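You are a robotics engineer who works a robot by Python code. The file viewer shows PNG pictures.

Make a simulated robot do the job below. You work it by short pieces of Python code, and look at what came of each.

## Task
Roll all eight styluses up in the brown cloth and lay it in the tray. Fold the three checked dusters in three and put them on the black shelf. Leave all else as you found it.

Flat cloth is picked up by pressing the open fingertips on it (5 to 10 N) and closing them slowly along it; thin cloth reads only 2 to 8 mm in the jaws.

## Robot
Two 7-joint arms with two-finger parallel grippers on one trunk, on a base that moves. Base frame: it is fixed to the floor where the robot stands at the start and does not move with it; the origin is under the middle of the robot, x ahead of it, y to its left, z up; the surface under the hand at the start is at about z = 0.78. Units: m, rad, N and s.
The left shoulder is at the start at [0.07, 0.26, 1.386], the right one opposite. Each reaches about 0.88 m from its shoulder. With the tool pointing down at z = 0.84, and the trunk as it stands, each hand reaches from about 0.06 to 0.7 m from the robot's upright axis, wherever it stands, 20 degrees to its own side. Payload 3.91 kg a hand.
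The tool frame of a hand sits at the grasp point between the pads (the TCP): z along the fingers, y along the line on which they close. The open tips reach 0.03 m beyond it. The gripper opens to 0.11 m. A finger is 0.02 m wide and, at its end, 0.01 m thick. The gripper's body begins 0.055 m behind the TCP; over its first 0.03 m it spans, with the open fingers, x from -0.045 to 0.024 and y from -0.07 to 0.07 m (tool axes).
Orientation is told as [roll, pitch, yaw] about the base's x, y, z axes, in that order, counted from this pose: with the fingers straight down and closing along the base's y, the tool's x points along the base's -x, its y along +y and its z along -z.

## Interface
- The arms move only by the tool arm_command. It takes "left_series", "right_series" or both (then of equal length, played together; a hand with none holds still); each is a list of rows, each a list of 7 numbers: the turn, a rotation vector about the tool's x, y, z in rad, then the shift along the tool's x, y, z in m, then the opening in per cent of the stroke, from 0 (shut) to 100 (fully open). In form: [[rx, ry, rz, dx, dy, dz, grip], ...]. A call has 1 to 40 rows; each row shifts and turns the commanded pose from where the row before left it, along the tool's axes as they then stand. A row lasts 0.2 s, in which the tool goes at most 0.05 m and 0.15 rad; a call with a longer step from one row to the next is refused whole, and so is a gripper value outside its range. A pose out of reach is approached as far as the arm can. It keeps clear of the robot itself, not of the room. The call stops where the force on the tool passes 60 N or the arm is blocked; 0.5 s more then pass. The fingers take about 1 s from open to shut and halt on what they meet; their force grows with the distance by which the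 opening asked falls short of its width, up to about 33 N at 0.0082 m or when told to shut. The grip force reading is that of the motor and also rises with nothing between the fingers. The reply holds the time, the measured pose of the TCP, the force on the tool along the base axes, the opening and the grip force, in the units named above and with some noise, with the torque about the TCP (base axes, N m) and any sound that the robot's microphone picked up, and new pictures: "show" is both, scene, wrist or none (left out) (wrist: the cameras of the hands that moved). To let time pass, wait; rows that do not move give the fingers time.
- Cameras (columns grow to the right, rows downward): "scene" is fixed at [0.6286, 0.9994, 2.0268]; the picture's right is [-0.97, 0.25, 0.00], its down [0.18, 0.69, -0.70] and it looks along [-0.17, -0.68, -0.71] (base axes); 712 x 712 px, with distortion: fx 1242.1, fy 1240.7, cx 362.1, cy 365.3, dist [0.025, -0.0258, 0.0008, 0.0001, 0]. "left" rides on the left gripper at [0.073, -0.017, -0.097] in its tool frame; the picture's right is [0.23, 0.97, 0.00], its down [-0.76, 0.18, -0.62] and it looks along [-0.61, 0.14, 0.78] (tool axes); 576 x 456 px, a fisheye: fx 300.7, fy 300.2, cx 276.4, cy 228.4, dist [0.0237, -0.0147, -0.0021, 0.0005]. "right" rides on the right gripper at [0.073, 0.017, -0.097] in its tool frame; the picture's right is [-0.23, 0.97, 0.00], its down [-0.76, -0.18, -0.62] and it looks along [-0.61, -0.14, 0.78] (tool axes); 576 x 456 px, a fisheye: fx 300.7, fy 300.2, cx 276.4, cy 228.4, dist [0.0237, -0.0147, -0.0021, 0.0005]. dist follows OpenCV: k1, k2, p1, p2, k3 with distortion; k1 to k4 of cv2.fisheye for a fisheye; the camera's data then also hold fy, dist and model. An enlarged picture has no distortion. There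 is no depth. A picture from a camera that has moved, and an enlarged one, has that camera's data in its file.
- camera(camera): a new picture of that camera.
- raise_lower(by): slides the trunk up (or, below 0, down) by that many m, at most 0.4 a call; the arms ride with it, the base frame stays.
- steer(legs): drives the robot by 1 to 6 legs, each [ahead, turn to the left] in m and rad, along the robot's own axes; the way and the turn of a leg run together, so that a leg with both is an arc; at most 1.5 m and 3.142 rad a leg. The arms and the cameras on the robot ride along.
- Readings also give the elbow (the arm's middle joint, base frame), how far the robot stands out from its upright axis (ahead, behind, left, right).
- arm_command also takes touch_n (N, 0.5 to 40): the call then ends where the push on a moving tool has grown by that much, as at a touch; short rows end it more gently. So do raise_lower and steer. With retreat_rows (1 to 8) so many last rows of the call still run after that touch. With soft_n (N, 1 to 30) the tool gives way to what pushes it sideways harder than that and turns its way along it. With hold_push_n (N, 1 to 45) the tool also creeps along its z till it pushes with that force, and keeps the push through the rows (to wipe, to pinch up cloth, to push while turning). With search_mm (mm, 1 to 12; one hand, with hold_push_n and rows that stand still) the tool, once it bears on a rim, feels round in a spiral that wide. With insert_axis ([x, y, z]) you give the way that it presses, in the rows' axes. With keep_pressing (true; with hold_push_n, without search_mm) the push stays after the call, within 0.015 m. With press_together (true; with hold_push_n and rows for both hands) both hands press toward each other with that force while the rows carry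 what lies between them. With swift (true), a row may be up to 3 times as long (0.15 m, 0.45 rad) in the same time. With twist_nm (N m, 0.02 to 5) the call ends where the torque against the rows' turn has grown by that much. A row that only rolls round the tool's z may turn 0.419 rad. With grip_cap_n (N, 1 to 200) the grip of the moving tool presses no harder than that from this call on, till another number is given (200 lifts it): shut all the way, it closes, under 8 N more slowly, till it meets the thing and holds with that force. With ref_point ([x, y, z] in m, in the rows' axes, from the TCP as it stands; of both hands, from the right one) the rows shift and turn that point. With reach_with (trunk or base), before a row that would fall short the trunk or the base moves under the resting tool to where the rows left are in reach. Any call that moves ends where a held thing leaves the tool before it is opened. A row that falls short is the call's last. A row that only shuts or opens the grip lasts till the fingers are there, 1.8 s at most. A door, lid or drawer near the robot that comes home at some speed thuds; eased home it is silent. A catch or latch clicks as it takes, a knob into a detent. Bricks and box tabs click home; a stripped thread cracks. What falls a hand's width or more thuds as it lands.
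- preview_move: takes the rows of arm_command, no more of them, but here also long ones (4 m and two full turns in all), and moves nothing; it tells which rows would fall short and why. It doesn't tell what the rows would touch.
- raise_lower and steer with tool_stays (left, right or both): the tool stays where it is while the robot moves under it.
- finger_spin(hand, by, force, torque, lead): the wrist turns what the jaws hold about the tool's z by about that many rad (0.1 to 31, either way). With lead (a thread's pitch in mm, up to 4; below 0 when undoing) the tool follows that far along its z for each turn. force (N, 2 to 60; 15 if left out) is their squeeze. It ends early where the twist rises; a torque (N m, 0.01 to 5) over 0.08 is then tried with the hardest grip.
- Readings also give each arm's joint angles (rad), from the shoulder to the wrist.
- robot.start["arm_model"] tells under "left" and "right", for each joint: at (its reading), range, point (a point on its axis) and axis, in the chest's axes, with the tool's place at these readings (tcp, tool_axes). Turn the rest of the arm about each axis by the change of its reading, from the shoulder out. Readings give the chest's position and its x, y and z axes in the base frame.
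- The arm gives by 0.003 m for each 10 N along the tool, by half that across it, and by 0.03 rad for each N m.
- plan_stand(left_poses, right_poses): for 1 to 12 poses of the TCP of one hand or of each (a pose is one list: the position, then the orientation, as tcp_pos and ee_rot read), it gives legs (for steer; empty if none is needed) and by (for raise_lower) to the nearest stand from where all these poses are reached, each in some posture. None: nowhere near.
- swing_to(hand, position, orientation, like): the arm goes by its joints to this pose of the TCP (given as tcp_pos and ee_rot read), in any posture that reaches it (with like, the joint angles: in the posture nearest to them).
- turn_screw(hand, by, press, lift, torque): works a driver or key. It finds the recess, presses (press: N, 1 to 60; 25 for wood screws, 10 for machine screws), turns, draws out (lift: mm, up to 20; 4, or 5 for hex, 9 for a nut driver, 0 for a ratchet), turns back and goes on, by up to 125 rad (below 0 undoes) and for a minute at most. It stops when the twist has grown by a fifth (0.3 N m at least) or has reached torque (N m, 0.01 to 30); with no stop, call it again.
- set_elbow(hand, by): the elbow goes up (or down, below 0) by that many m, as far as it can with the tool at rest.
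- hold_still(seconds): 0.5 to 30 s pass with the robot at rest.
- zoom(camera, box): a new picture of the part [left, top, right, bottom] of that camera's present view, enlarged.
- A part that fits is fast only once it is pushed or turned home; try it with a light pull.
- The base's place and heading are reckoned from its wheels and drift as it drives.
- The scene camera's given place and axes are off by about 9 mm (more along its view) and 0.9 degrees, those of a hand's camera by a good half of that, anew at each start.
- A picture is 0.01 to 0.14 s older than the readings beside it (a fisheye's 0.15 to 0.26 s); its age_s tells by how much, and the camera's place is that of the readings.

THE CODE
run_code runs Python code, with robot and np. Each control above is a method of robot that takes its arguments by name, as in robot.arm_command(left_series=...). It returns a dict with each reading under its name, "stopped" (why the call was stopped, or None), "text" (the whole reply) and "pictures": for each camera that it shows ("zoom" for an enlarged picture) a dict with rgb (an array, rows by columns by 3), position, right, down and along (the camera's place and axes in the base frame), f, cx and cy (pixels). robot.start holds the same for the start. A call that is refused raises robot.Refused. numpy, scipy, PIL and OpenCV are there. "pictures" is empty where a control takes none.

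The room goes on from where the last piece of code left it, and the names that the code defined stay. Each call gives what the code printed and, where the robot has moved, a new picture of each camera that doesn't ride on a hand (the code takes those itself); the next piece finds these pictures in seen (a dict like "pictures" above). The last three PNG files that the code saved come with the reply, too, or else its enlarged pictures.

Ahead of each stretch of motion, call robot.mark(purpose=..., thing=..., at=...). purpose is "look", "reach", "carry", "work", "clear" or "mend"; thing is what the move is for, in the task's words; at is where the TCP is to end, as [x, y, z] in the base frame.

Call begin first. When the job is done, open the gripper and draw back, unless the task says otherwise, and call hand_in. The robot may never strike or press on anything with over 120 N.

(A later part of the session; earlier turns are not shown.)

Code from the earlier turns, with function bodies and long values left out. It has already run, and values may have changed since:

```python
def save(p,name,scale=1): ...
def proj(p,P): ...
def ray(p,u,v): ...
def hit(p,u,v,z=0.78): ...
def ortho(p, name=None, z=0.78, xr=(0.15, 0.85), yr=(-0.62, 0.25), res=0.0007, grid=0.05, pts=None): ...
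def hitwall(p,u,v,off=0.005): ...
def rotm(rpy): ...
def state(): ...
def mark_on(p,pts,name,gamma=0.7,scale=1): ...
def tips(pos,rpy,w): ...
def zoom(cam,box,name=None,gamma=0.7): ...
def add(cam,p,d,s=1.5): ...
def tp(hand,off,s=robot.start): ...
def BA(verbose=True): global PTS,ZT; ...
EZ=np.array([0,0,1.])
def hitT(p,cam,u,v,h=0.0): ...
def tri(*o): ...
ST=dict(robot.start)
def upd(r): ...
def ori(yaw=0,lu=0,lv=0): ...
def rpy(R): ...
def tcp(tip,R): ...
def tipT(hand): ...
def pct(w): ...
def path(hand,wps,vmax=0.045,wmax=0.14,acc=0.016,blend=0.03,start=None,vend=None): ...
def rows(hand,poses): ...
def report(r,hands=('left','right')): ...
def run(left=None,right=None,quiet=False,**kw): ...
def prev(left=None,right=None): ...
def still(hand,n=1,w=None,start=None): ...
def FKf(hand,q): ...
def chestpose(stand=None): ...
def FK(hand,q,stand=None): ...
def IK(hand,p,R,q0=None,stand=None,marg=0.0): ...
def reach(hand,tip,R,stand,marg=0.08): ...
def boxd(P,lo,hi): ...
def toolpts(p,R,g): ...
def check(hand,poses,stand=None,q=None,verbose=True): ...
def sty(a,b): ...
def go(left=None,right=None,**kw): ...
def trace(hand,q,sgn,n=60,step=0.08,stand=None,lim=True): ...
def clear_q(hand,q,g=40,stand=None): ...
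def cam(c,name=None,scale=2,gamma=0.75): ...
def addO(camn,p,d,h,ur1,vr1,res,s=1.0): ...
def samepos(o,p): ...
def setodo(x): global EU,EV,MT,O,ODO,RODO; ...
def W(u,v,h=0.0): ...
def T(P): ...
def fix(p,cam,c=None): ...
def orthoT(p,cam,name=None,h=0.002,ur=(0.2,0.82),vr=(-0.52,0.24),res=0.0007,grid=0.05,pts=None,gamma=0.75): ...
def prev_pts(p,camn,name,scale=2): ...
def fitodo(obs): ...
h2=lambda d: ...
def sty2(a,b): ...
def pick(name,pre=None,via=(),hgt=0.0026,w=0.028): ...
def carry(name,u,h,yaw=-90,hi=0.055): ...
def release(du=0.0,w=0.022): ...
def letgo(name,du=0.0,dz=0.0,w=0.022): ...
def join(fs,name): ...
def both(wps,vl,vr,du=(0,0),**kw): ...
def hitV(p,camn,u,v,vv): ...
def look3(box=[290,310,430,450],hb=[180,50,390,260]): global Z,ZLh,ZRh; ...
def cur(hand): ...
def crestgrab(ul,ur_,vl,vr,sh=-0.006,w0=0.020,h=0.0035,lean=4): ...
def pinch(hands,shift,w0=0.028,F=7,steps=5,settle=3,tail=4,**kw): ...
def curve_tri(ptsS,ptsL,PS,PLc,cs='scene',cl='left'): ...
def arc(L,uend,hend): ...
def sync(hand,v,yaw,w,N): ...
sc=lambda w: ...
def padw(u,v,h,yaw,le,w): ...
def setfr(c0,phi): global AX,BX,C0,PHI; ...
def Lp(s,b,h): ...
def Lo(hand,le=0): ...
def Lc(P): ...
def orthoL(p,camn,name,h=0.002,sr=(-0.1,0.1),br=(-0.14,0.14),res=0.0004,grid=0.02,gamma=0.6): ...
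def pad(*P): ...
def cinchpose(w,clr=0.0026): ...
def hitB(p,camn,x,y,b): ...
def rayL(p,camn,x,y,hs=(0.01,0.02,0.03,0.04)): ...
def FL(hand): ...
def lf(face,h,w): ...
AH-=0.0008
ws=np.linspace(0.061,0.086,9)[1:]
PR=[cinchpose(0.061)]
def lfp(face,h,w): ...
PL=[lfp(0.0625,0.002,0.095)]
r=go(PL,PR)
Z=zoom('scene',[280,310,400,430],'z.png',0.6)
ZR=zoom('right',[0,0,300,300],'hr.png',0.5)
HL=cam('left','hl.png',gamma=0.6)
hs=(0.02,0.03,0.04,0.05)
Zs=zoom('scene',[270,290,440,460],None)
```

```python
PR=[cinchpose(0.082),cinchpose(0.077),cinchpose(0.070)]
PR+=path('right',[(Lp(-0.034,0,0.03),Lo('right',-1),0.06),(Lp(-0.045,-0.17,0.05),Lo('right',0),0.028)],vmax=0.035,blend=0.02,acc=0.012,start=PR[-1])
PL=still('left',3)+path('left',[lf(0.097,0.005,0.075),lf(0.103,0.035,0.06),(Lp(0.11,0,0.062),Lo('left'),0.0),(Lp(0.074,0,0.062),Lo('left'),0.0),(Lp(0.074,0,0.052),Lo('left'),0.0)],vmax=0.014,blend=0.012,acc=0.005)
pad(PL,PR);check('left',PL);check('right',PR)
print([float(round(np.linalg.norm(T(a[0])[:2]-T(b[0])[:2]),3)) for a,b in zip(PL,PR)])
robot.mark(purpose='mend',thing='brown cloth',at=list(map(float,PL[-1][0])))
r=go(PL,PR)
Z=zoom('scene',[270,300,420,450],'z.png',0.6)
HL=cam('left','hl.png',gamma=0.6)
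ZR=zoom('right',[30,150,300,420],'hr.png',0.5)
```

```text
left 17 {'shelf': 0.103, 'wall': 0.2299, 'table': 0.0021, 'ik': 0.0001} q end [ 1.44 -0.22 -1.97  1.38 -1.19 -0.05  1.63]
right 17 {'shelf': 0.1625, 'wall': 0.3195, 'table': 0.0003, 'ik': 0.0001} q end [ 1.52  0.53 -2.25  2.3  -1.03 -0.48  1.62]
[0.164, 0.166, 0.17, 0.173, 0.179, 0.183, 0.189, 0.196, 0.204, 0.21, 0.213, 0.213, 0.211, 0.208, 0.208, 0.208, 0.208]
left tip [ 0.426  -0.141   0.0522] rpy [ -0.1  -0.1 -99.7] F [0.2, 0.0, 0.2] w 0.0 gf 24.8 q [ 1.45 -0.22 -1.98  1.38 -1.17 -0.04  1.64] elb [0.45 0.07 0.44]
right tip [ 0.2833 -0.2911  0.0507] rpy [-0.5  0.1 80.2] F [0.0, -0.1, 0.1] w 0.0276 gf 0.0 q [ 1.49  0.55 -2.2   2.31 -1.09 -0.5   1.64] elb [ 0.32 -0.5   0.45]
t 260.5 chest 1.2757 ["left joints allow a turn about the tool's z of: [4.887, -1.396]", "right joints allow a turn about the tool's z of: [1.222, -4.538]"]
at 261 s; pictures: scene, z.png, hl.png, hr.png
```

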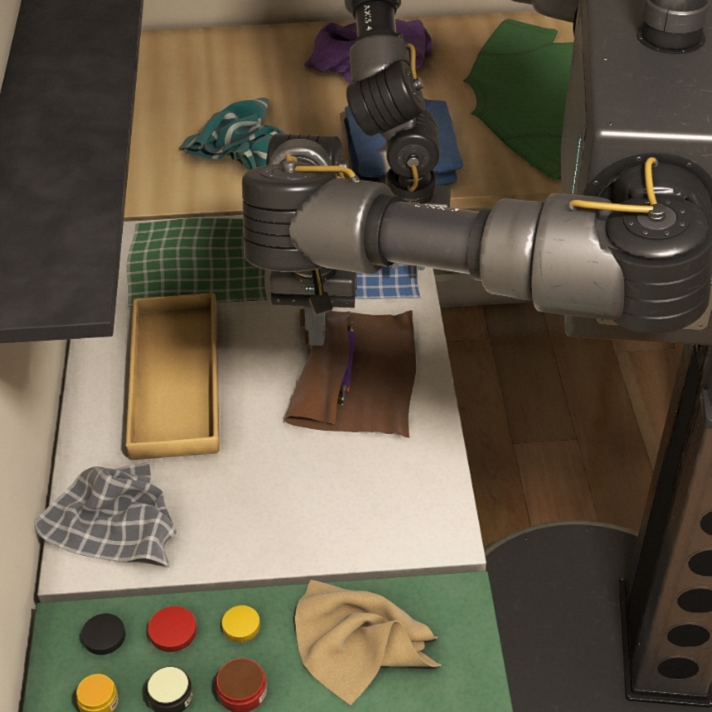

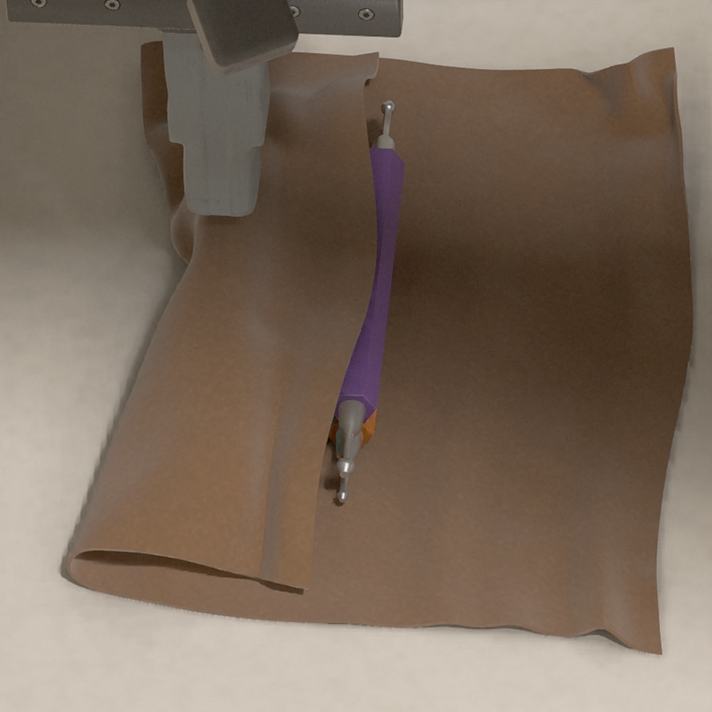

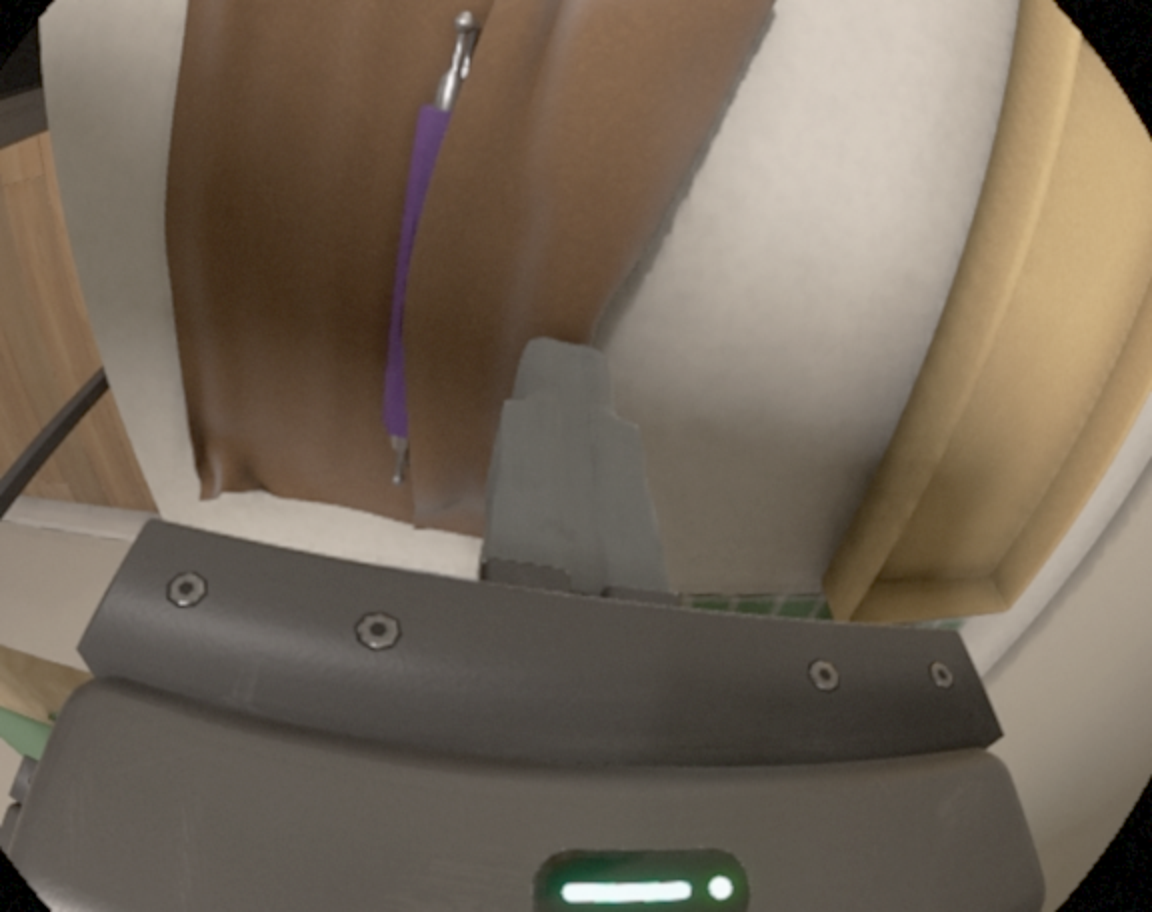

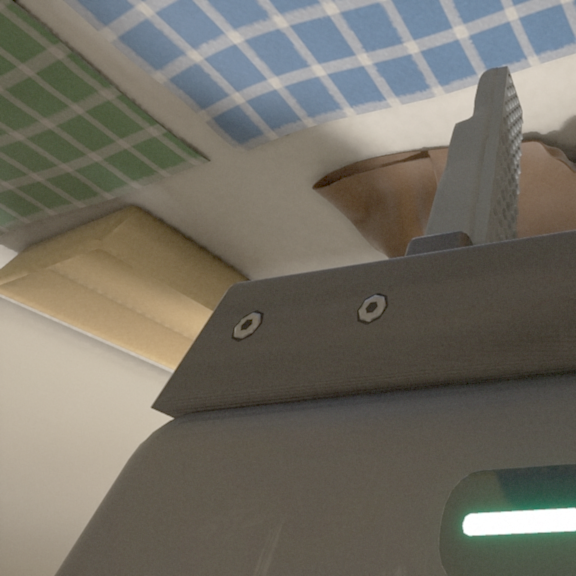

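```python
p,R=cur('left')
PL=[(p-EZ*0.002*k,R,0.0) for k in range(1,5)]+[(p-EZ*(0.008+0.001*k),R,0.0) for k in range(1,20)]
r=go(PL,None,touch_n=0.7);print(Lc(tipT('left')))
Z=zoom('scene',[270,300,420,450],'z.png',0.6)
HL=cam('left','hl.png',gamma=0.6)
```

```text
STOPPED: stopped in row 21 (left hand): the force on the tool changed by as much as was asked; the commanded pose now lies on the row's line, as far along as the tool got
left tip [ 0.426  -0.141   0.0296] rpy [ -0.1  -0.1 -99.7] F [0.1, -0.1, 1.0] w 0.0 gf 24.9 q [ 1.41 -0.23 -2.01  1.33 -1.14 -0.06  1.61] elb [0.45 0.07 0.43]
t 265.2 chest 1.2757 ["left joints allow a turn about the tool's z of: [4.887, -1.571]", "stopped in row 21 (left hand): the force on the tool changed by as much as was asked; the commanded pose now lies on the row's line, as far along as the tool got"]
[ 0.0739 -0.      0.0296]
at 265 s; pictures: scene, z.png, hl.png
```

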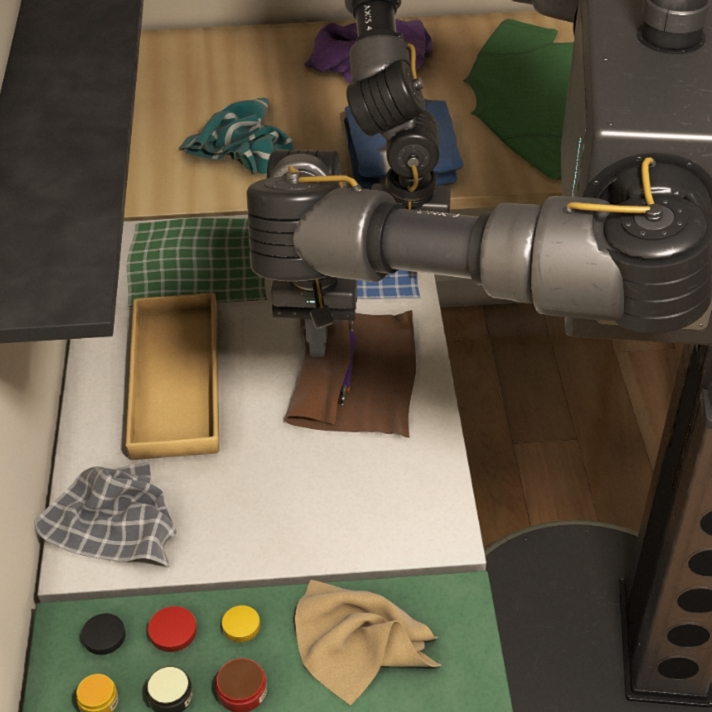

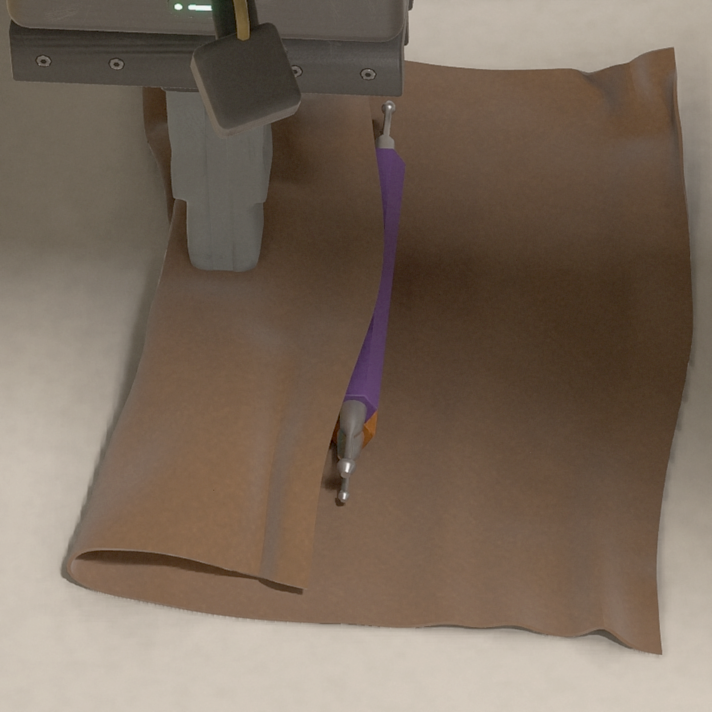

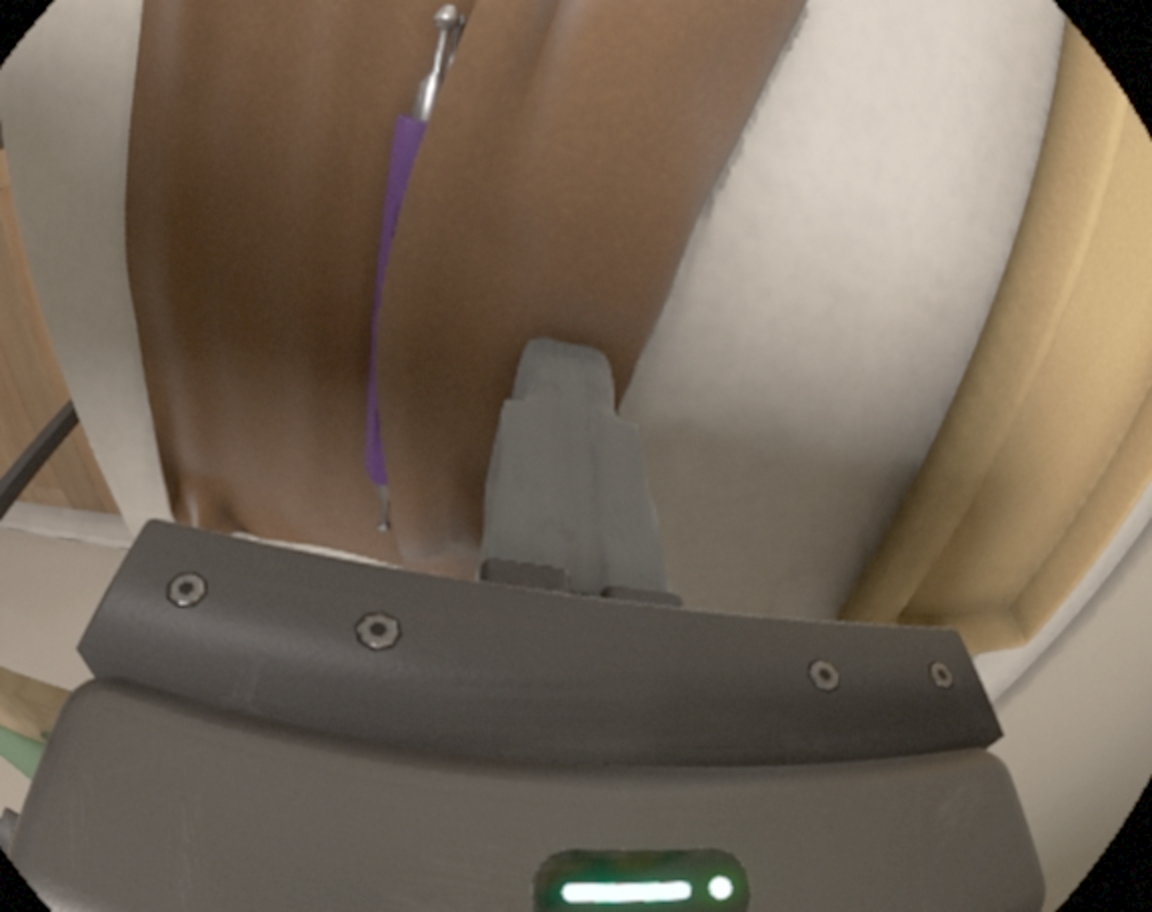

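```python
PL=path('left',[(Lp(0.054,0,0.0295),Lo('left'),0.0)],vmax=0.004,acc=0.003)
PL+=[PL[-1]]*2
robot.mark(purpose='mend',thing='brown cloth',at=list(map(float,PL[-1][0])))
r=go(PL,None)
Z=zoom('scene',[270,300,420,450],'z.png',0.6)
HL=cam('left','hl.png',gamma=0.6)
```

```text
left tip [ 0.4061 -0.1377  0.0291] rpy [ -0.1  -0.1 -99.7] F [0.2, 0.1, -0.1] w 0.0 gf 24.8 q [ 1.4  -0.22 -2.    1.41 -1.16 -0.1   1.67] elb [0.45 0.07 0.42]
t 267.2 chest 1.2756 ["left joints allow a turn about the tool's z of: [4.887, -1.396]"]
at 267 s; pictures: scene, z.png, hl.png
```

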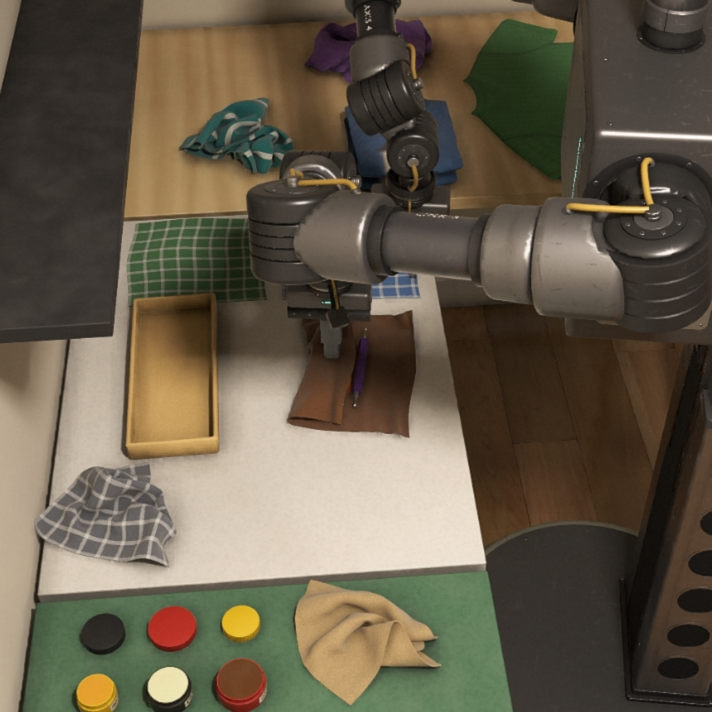

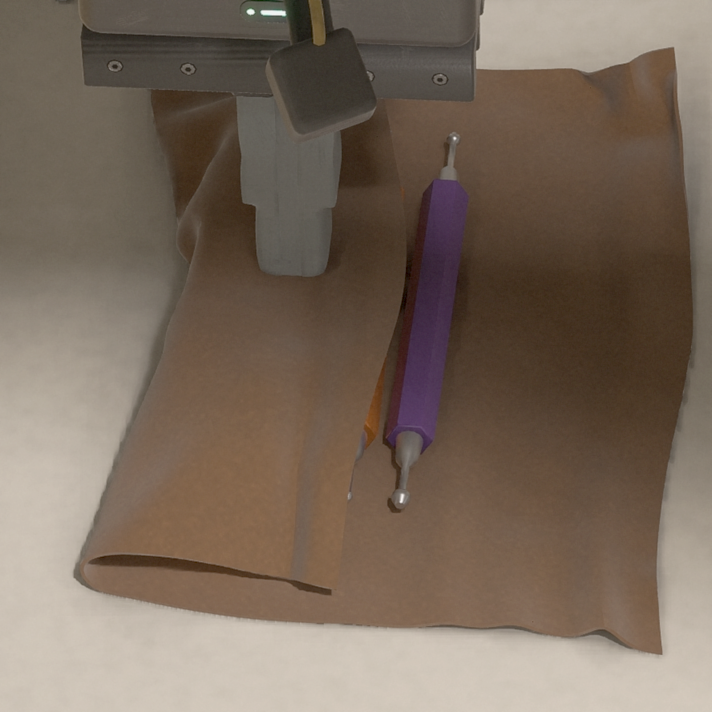

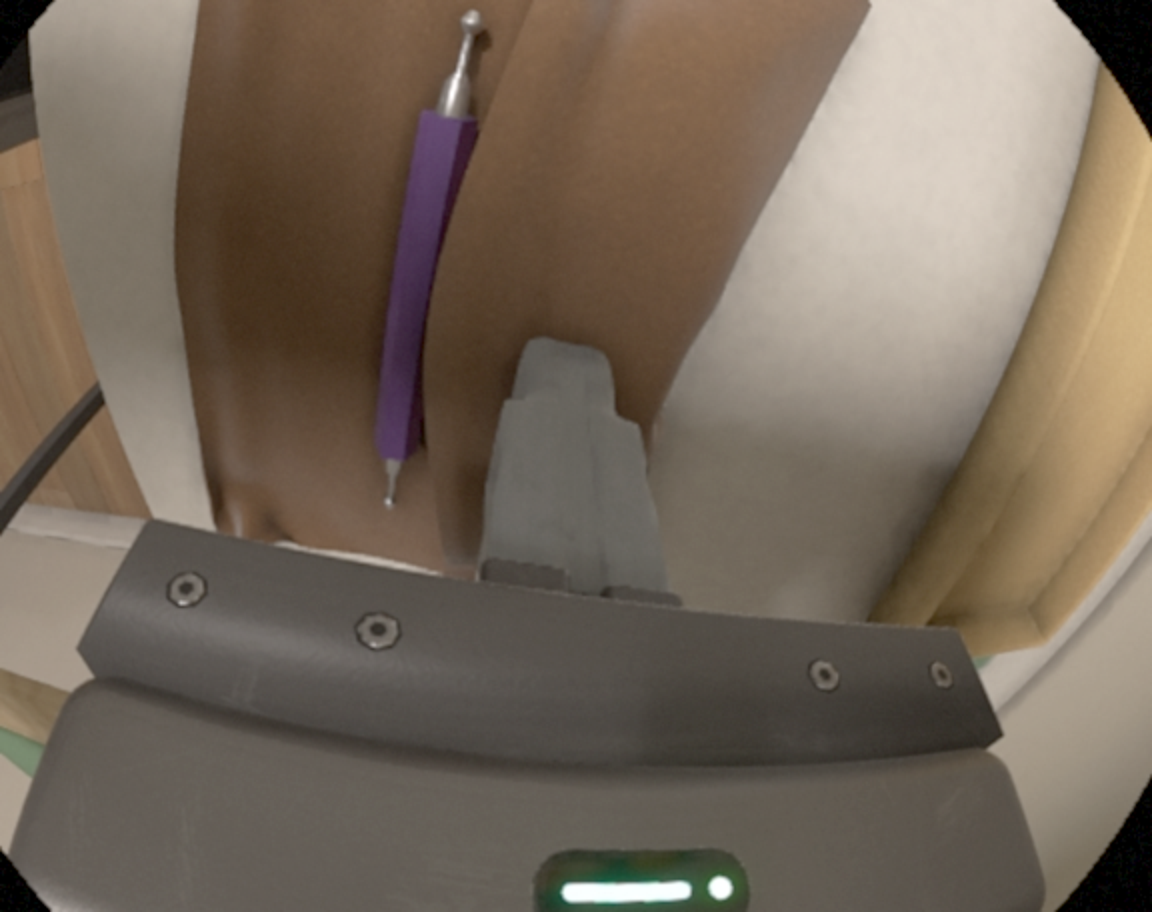

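```python
p,R=cur('left')
PL=[(p-EZ*0.001*k,R,0.0) for k in range(1,6)]
r=go(PL,None,touch_n=1.0,quiet=True);h0=Lc(tipT('left'))[2];print(h0)
d=h0-0.0276
PL=path('left',[(Lp(0.040,0,0.0272+d),Lo('left'),0.0),(Lp(0.031,0,0.0250+d),Lo('left'),0.0),(Lp(0.026,0,0.0205+d/2),Lo('left'),0.0),(Lp(0.0235,0,0.0160),Lo('left'),0.0)],vmax=0.004,acc=0.003,blend=0.003)
PL+=[PL[-1]]*2
r=go(PL,None)
Z=zoom('scene',[270,300,420,450],'z.png',0.6)
HL=cam('left','hl.png',gamma=0.6)
```

```text
STOPPED: stopped in row 4 (left hand): the force on the tool changed by as much as was asked; the commanded pose now lies on the row's line, as far along as the tool got
left tip [ 0.4064 -0.1379  0.0278] rpy [ -0.1  -0.1 -99.7] F [0.1, 0.2, 0.7] w 0.0 gf 25.2 q [ 1.4  -0.22 -2.    1.4  -1.16 -0.1   1.66] elb [0.45 0.07 0.42]
t 268.6 chest 1.2756 ["left joints allow a turn about the tool's z of: [4.887, -1.396]", "stopped in row 4 (left hand): the force on the tool changed by as much as was asked; the commanded pose now lies on the row's line, as far along as the tool got"]
0.0278
left tip [ 0.3757 -0.1335  0.0156] rpy [ -0.1  -0.1 -99.7] F [0.3, 0.0, 0.1] w 0.0 gf 24.7 q [ 1.36 -0.23 -2.    1.48 -1.17 -0.17  1.74] elb [0.44 0.07 0.41]
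t 271.2 chest 1.2757 ["left joints allow a turn about the tool's z of: [4.887, -1.396]"]
at 271 s; pictures: scene, z.png, hl.png
```

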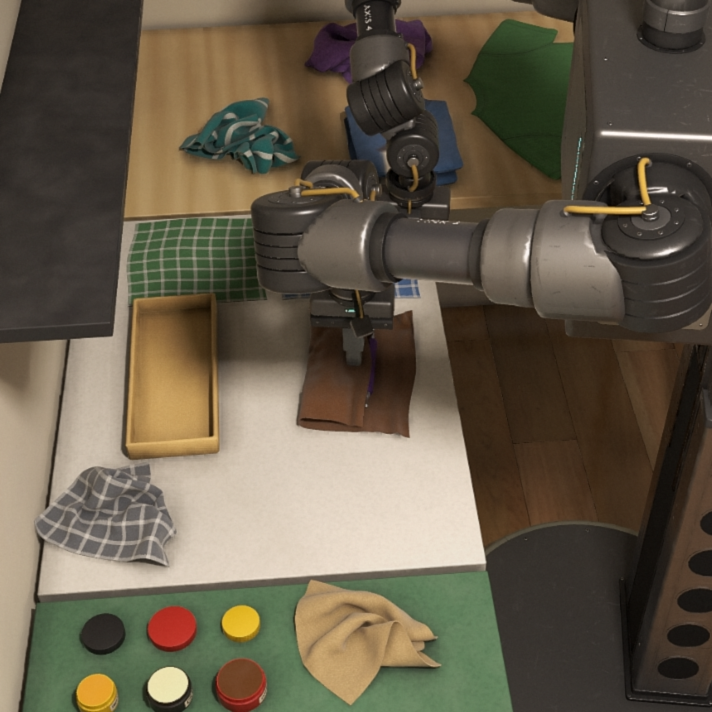

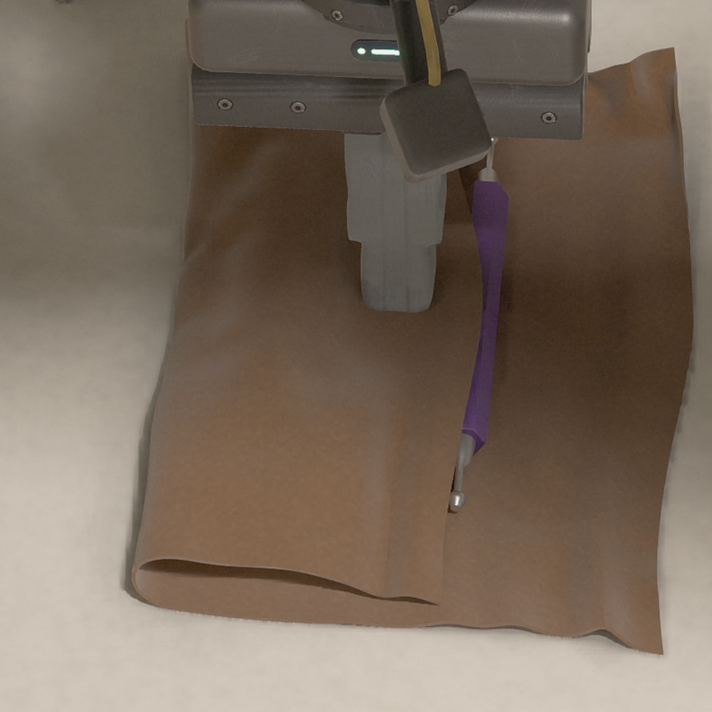

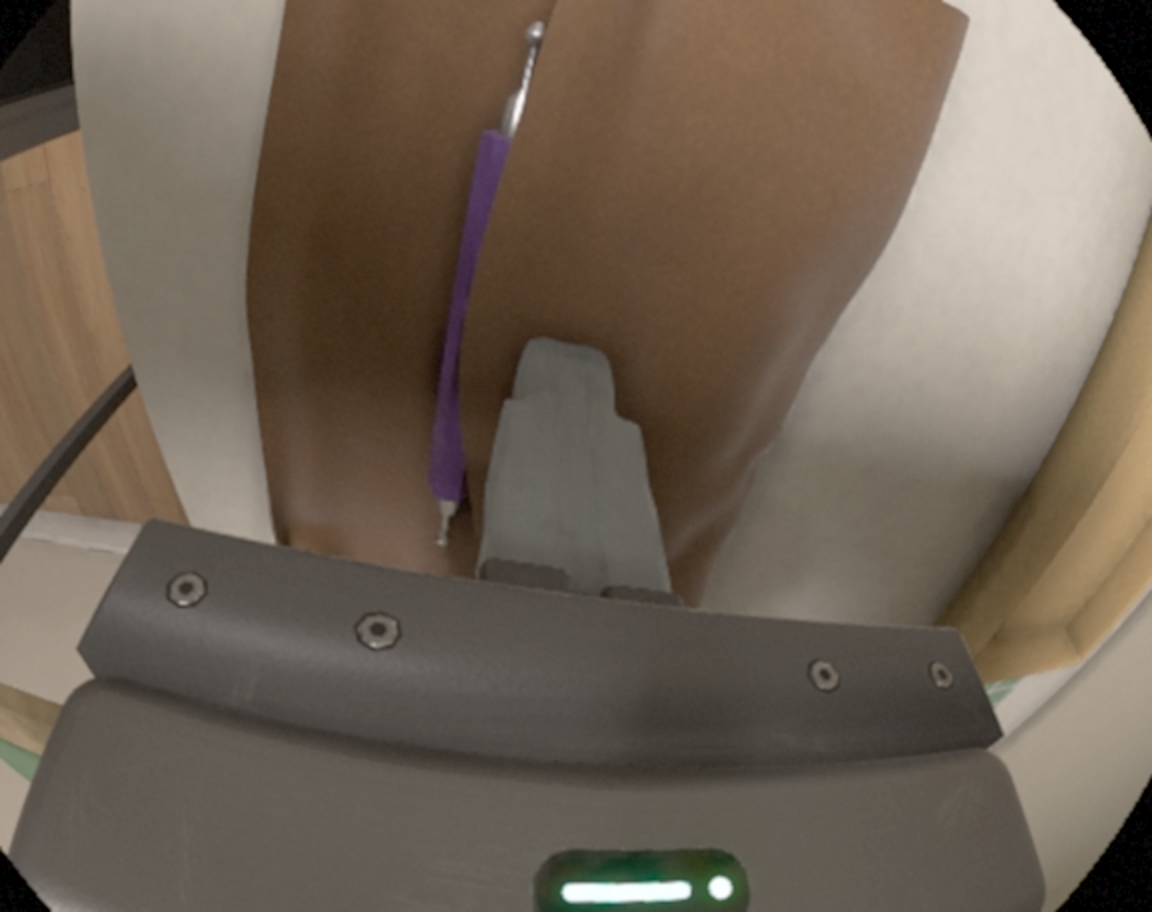

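```python
p,R=cur('left')
PL=[(p-EZ*0.001*k,R,0.0) for k in range(1,6)]
r=go(PL,None,touch_n=1.2,quiet=True);h0=Lc(tipT('left'))[2];print(h0)
PL=path('left',[(Lp(0.0085,0,h0-0.0002),Lo('left'),0.0)],vmax=0.004,acc=0.003,blend=0.003)
PL+=[PL[-1]]*2
r=go(PL,None)
Z=zoom('scene',[270,300,420,450],'z.png',0.6)
HL=cam('left','hl.png',gamma=0.6)
orthoL(Z,'scene','a.png',h=0.01,sr=(-0.1,0.11))
```

```text
STOPPED: stopped in row 3 (left hand): the force on the tool changed by as much as was asked; the commanded pose now lies on the row's line, as far along as the tool got
left tip [ 0.3759 -0.1338  0.0151] rpy [ -0.1  -0.1 -99.7] F [0.2, 0.2, 0.8] w 0.0 gf 25.0 q [ 1.36 -0.23 -2.    1.47 -1.17 -0.17  1.74] elb [0.44 0.07 0.41]
t 272.5 chest 1.2756 ["left joints allow a turn about the tool's z of: [4.887, -1.396]", "stopped in row 3 (left hand): the force on the tool changed by as much as was asked; the commanded pose now lies on the row's line, as far along as the tool got"]
0.0151
left tip [ 0.3621 -0.1308  0.0152] rpy [  0.4   0.  -99.7] F [0.5, -0.1, 0.6] w 0.0 gf 24.9 q [ 1.35 -0.24 -2.    1.52 -1.18 -0.2   1.79] elb [0.44 0.07 0.4 ]
t 274.1 chest 1.2757 ["left joints allow a turn about the tool's z of: [4.887, -1.222]"]
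at 274 s; pictures: scene, z.png, hl.png, a.png
```

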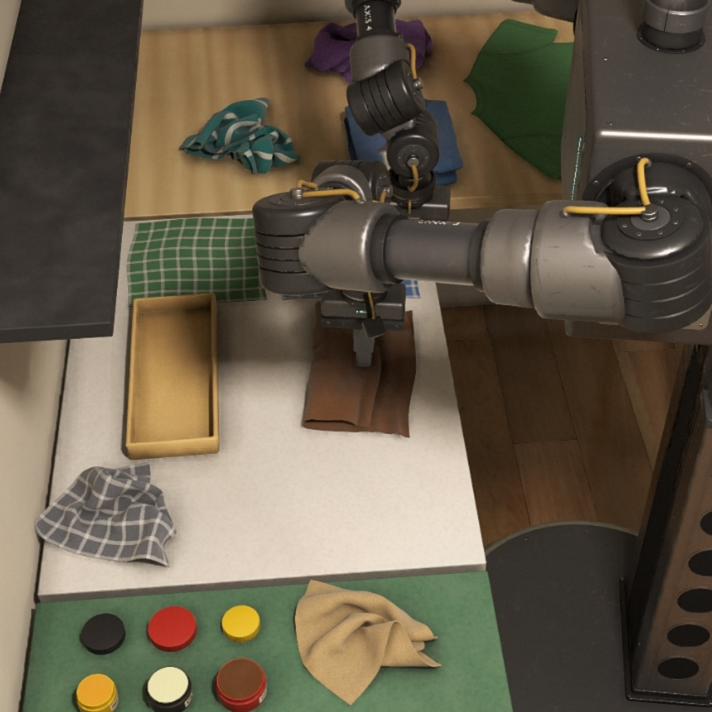

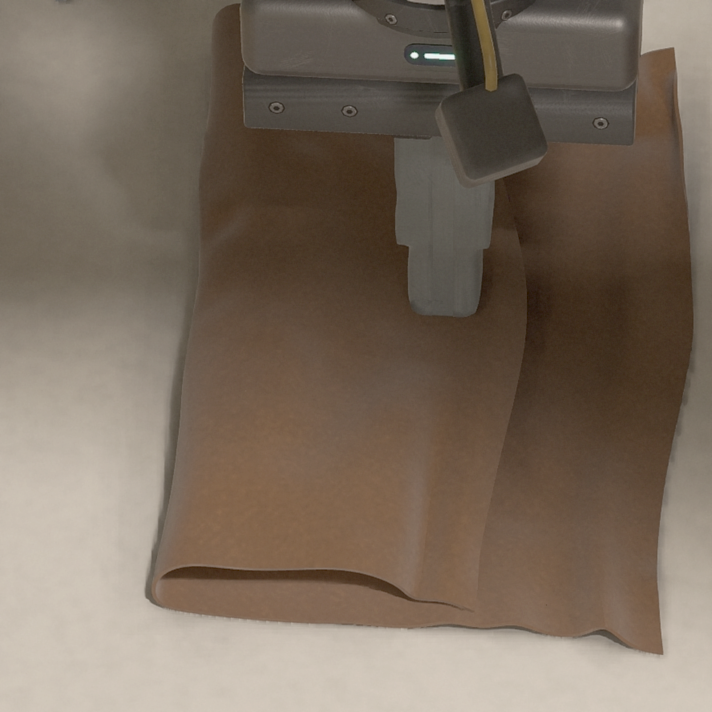

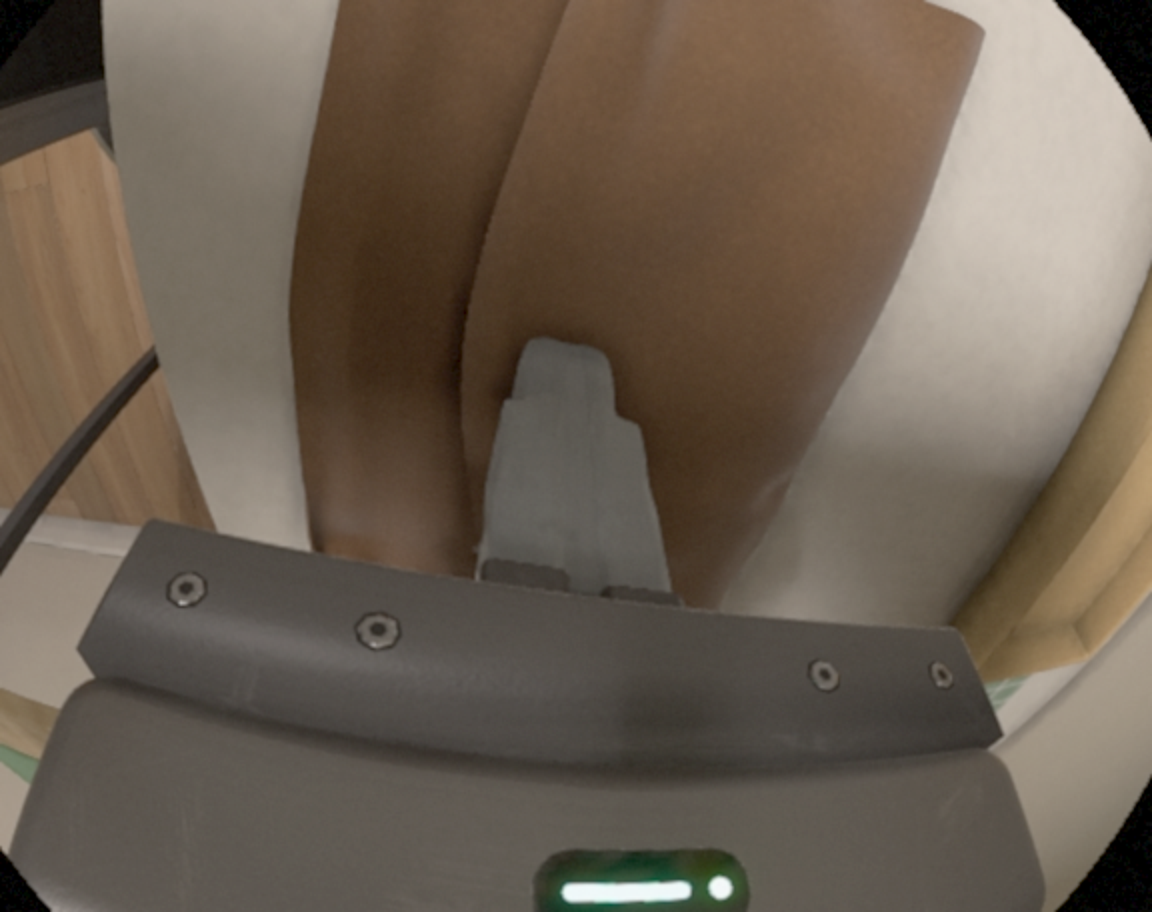

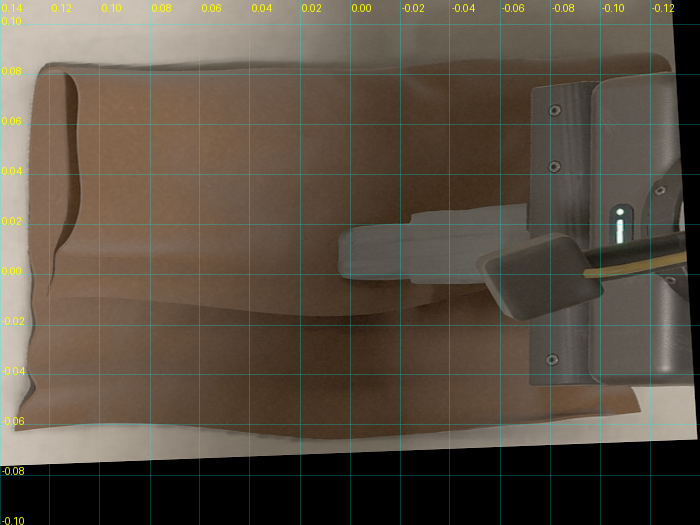

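```python
AS=-0.0615;AH=0.0012
def cin(w,dh=0.0,clr=0.0026):
    p,R,g=cinchpose(w,clr);return (p+EZ*dh,R,g)
def wp(pose): p,R,g=pose;return (tuple(T(p+0.03*R[:,2])),R,g*0.11/100)
PL=path('left',[(Lp(0.012,0,0.045),Lo('left'),0.0),lf(0.092,0.045,0.082),lf(0.091,0.002,0.082)],vmax=0.03,blend=0.018,acc=0.01)
PR=still('right',4)+path('right',[wp(cin(0.031,0.045)),wp(cin(0.031,0.026))],vmax=0.03,blend=0.012,acc=0.01)
pad(PL,PR);check('left',PL);check('right',PR)
print([tuple(np.round(Lc(T(a[0]))[:2]-Lc(T(b[0]))[:2],3).tolist()) for a,b in zip(PL,PR)])
robot.mark(purpose='mend',thing='brown cloth',at=list(map(float,cin(0.031)[0])))
r=go(PL,PR);print('face',Lc(tipT('left'))[0]-0.011-ST['left_grip_width']/2,Lc(tipT('right'))[0]+0.011+ST['right_grip_width']/2)
Z=zoom('scene',[270,300,420,450],'z.png',0.6)
HR=cam('right','hr.png',gamma=0.6)
orthoL(Z,'scene','a.png',h=0.015,sr=(-0.1,0.11))
```

```text
left 15 {'shelf': 0.1021, 'wall': 0.2289, 'table': 0.002, 'ik': 0.0002} q end [ 1.35 -0.3  -2.09  0.93 -1.08  0.09  1.33]
right 15 {'shelf': 0.1601, 'wall': 0.3171, 'table': 0.0272, 'ik': 0.0002} q end [ 1.41  0.02 -2.12  2.07 -1.17 -0.46  2.  ]
[(0.055, 0.17), (0.057, 0.17), (0.074, 0.17), (0.102, 0.17), (0.13, 0.164), (0.157, 0.148), (0.18, 0.122), (0.186, 0.092), (0.185, 0.063), (0.184, 0.035), (0.183, 0.014), (0.182, 0.001), (0.182, 0.0), (0.182, 0.0), (0.182, 0.0)]
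left tip [ 0.4941 -0.1508  0.0013] rpy [ -0.2   0.3 -99.7] F [0.2, -0.1, 0.1] w 0.0819 gf 0.0 q [ 1.35 -0.31 -2.09  0.92 -1.09  0.1   1.33] elb [0.43 0.05 0.4 ]
right tip [ 0.3157 -0.1246  0.029 ] rpy [-3.6  0.  80.2] F [0.1, 0.0, 0.4] w 0.0307 gf 0.1 q [ 1.41  0.02 -2.12  2.07 -1.18 -0.46  2.  ] elb [ 0.39 -0.31  0.42]
t 277.6 chest 1.2754 ["left joints allow a turn about the tool's z of: [1.745, -2.443]", "right joints allow a turn about the tool's z of: [1.047, -5.061]"]
face 0.09065 -0.011349999999999997
at 278 s; pictures: scene, z.png, hr.png, a.png
```

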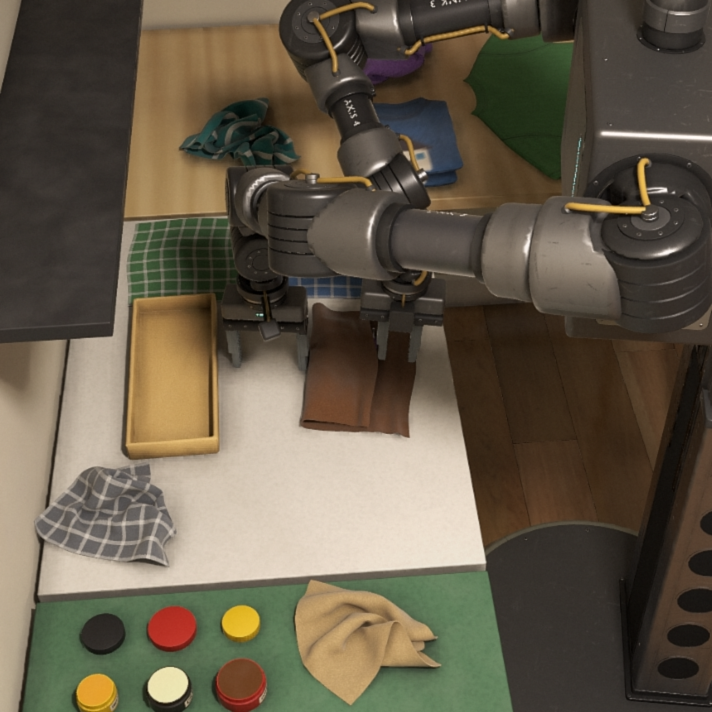

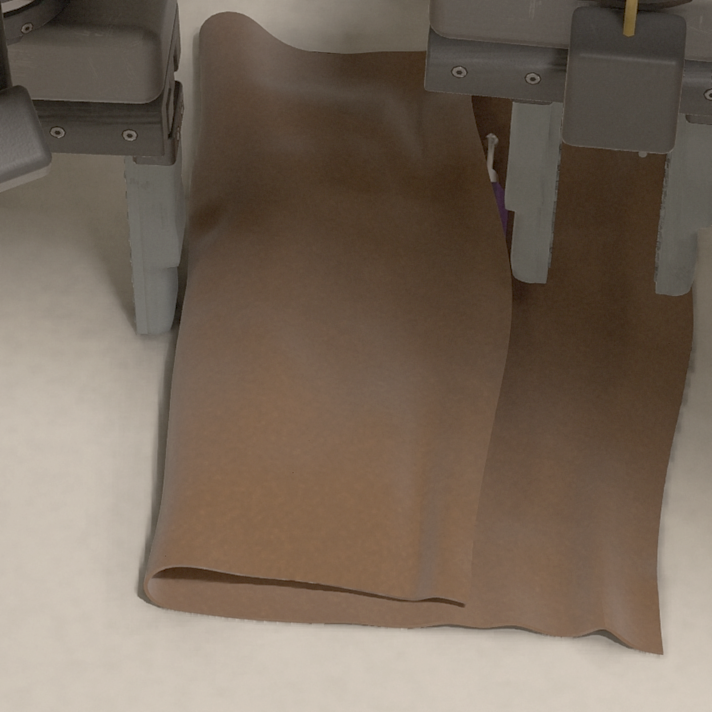

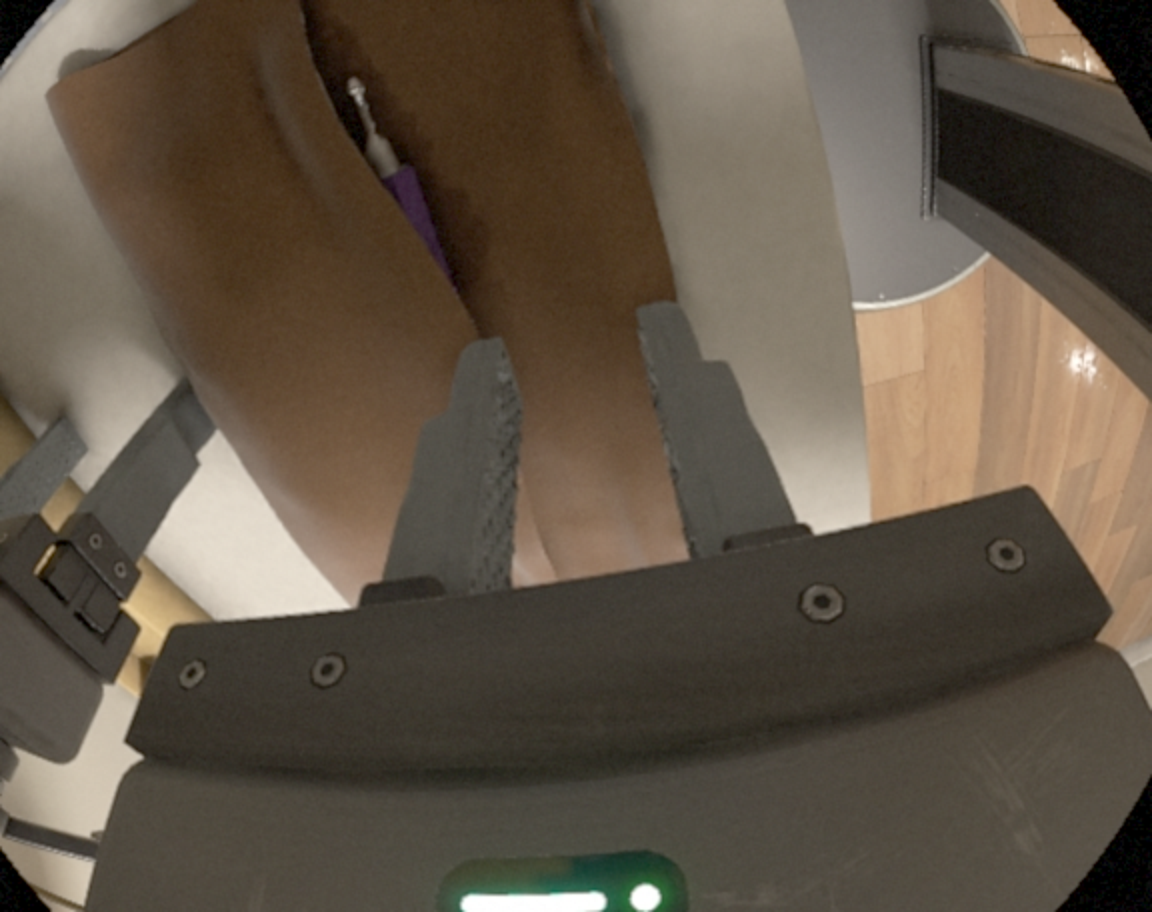

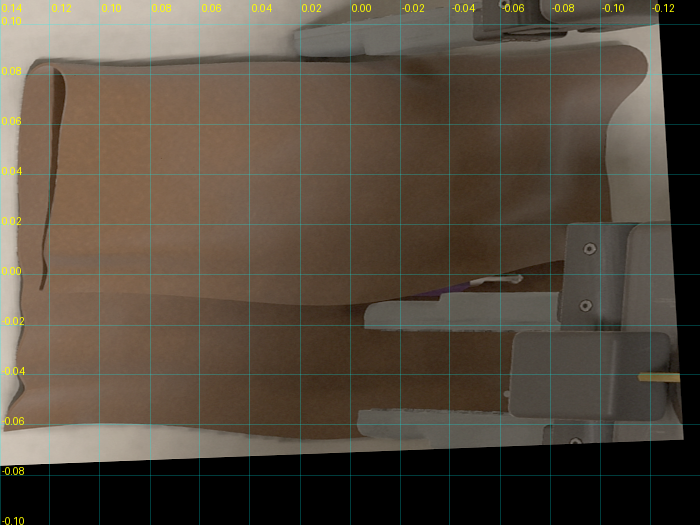

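```python
AS=-0.0555
PR=path('right',[wp(cin(0.031,0.018)),wp(cin(0.031,0.0005))],vmax=0.003,blend=0.003,acc=0.003)
n=len(PR);print(n)
PL=[lfp(np.interp(i,[0,2,n-1],[0.089,0.085,0.074]),0.002,0.082) for i in range(n)]
pad(PL,PR)
r=go(PL,PR,touch_n=6);print('face',Lc(tipT('left'))[0]-0.011-ST['left_grip_width']/2,Lc(tipT('right'))[0]+0.011+ST['right_grip_width']/2)
Z=zoom('scene',[290,310,420,440],'z.png',0.6)
ZR=zoom('right',[60,0,360,300],'hr.png',0.5)
```

```text
11
left tip [ 0.4765 -0.1488  0.0016] rpy [  0.4  -0.1 -99.7] F [3.0, -1.0, 0.6] w 0.0814 gf 0.0 q [ 1.35 -0.27 -2.06  1.03 -1.09  0.02  1.39] elb [0.43 0.06 0.4 ]
right tip [ 0.3222 -0.1245  0.0028] rpy [-3.6  0.  80.2] F [-2.8, 0.7, 2.8] w 0.0302 gf 0.0 q [ 1.36  0.03 -2.13  1.99 -1.15 -0.48  1.92] elb [ 0.39 -0.32  0.4 ]
t 280.3 chest 1.2755 ["left joints allow a turn about the tool's z of: [1.92, -1.92]", "right joints allow a turn about the tool's z of: [1.047, -5.061]"]
face 0.0732 -0.0052000000000000015
at 280 s; pictures: scene, z.png, hr.png
```

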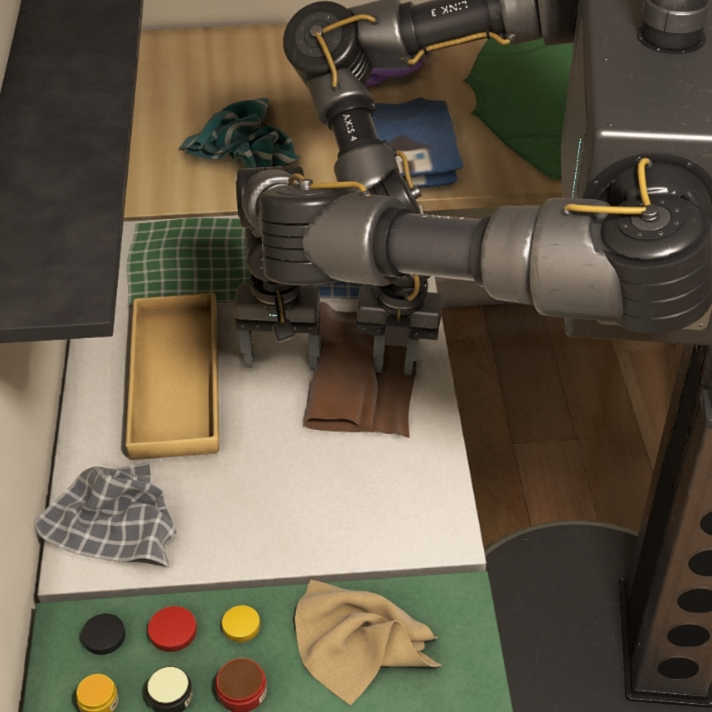

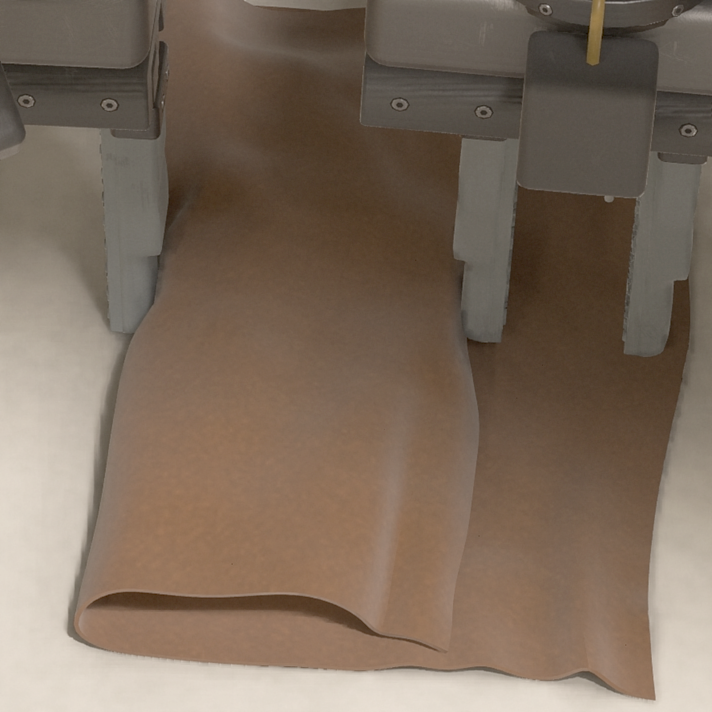

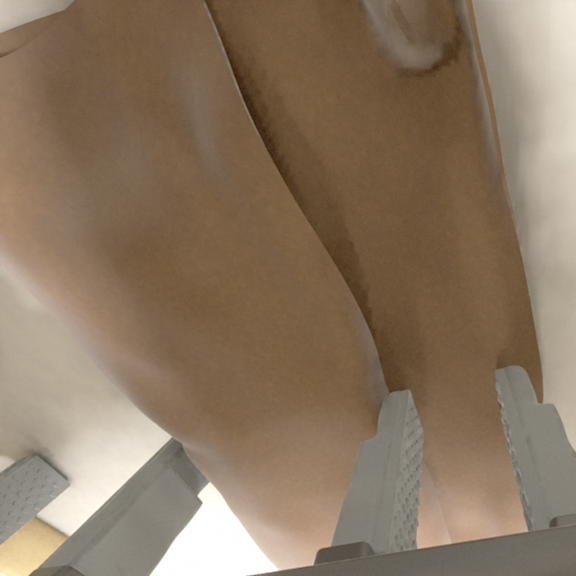

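```python
PL=[lfp(f,0.002,w) for f,w in zip(np.linspace(0.074,0.049,9)[1:],np.linspace(0.082,0.106,9)[1:])]
PL+=[PL[-1]]
robot.mark(purpose='mend',thing='styluses',at=list(map(float,PL[-1][0])))
r=go(PL,None,touch_n=14);report(r,('right',));print('face',Lc(tipT('left'))[0]-0.011-ST['left_grip_width']/2,Lc(tipT('right'))[0]+0.011+ST['right_grip_width']/2)
Z=zoom('scene',[290,310,420,440],'z.png',0.6)
ZR=zoom('right',[60,0,360,300],'hr.png',0.5)
HL=cam('left','hl.png',gamma=0.6)
```

```text
left tip [ 0.4663 -0.1465  0.0027] rpy [ -0.3  -0.2 -99.6] F [1.2, -0.4, 0.3] w 0.1056 gf 0.1 q [ 1.35 -0.26 -2.04  1.08 -1.11  0.01  1.42] elb [0.44 0.06 0.4 ]
t 282.5 chest 1.2754 ["left joints allow a turn about the tool's z of: [2.094, -1.92]"]
right tip [ 0.3218 -0.1252  0.0034] rpy [-4.   0.  80.2] F [-0.8, 0.5, 0.9] w 0.0304 gf 0.0 q [ 1.35  0.03 -2.14  2.   -1.15 -0.49  1.92] elb [ 0.39 -0.32  0.4 ]
t 282.5 chest 1.2754 ["left joints allow a turn about the tool's z of: [2.094, -1.92]"]
face 0.05070000000000001 -0.005300000000000001
at 283 s; pictures: scene, z.png, hr.png, hl.png
```

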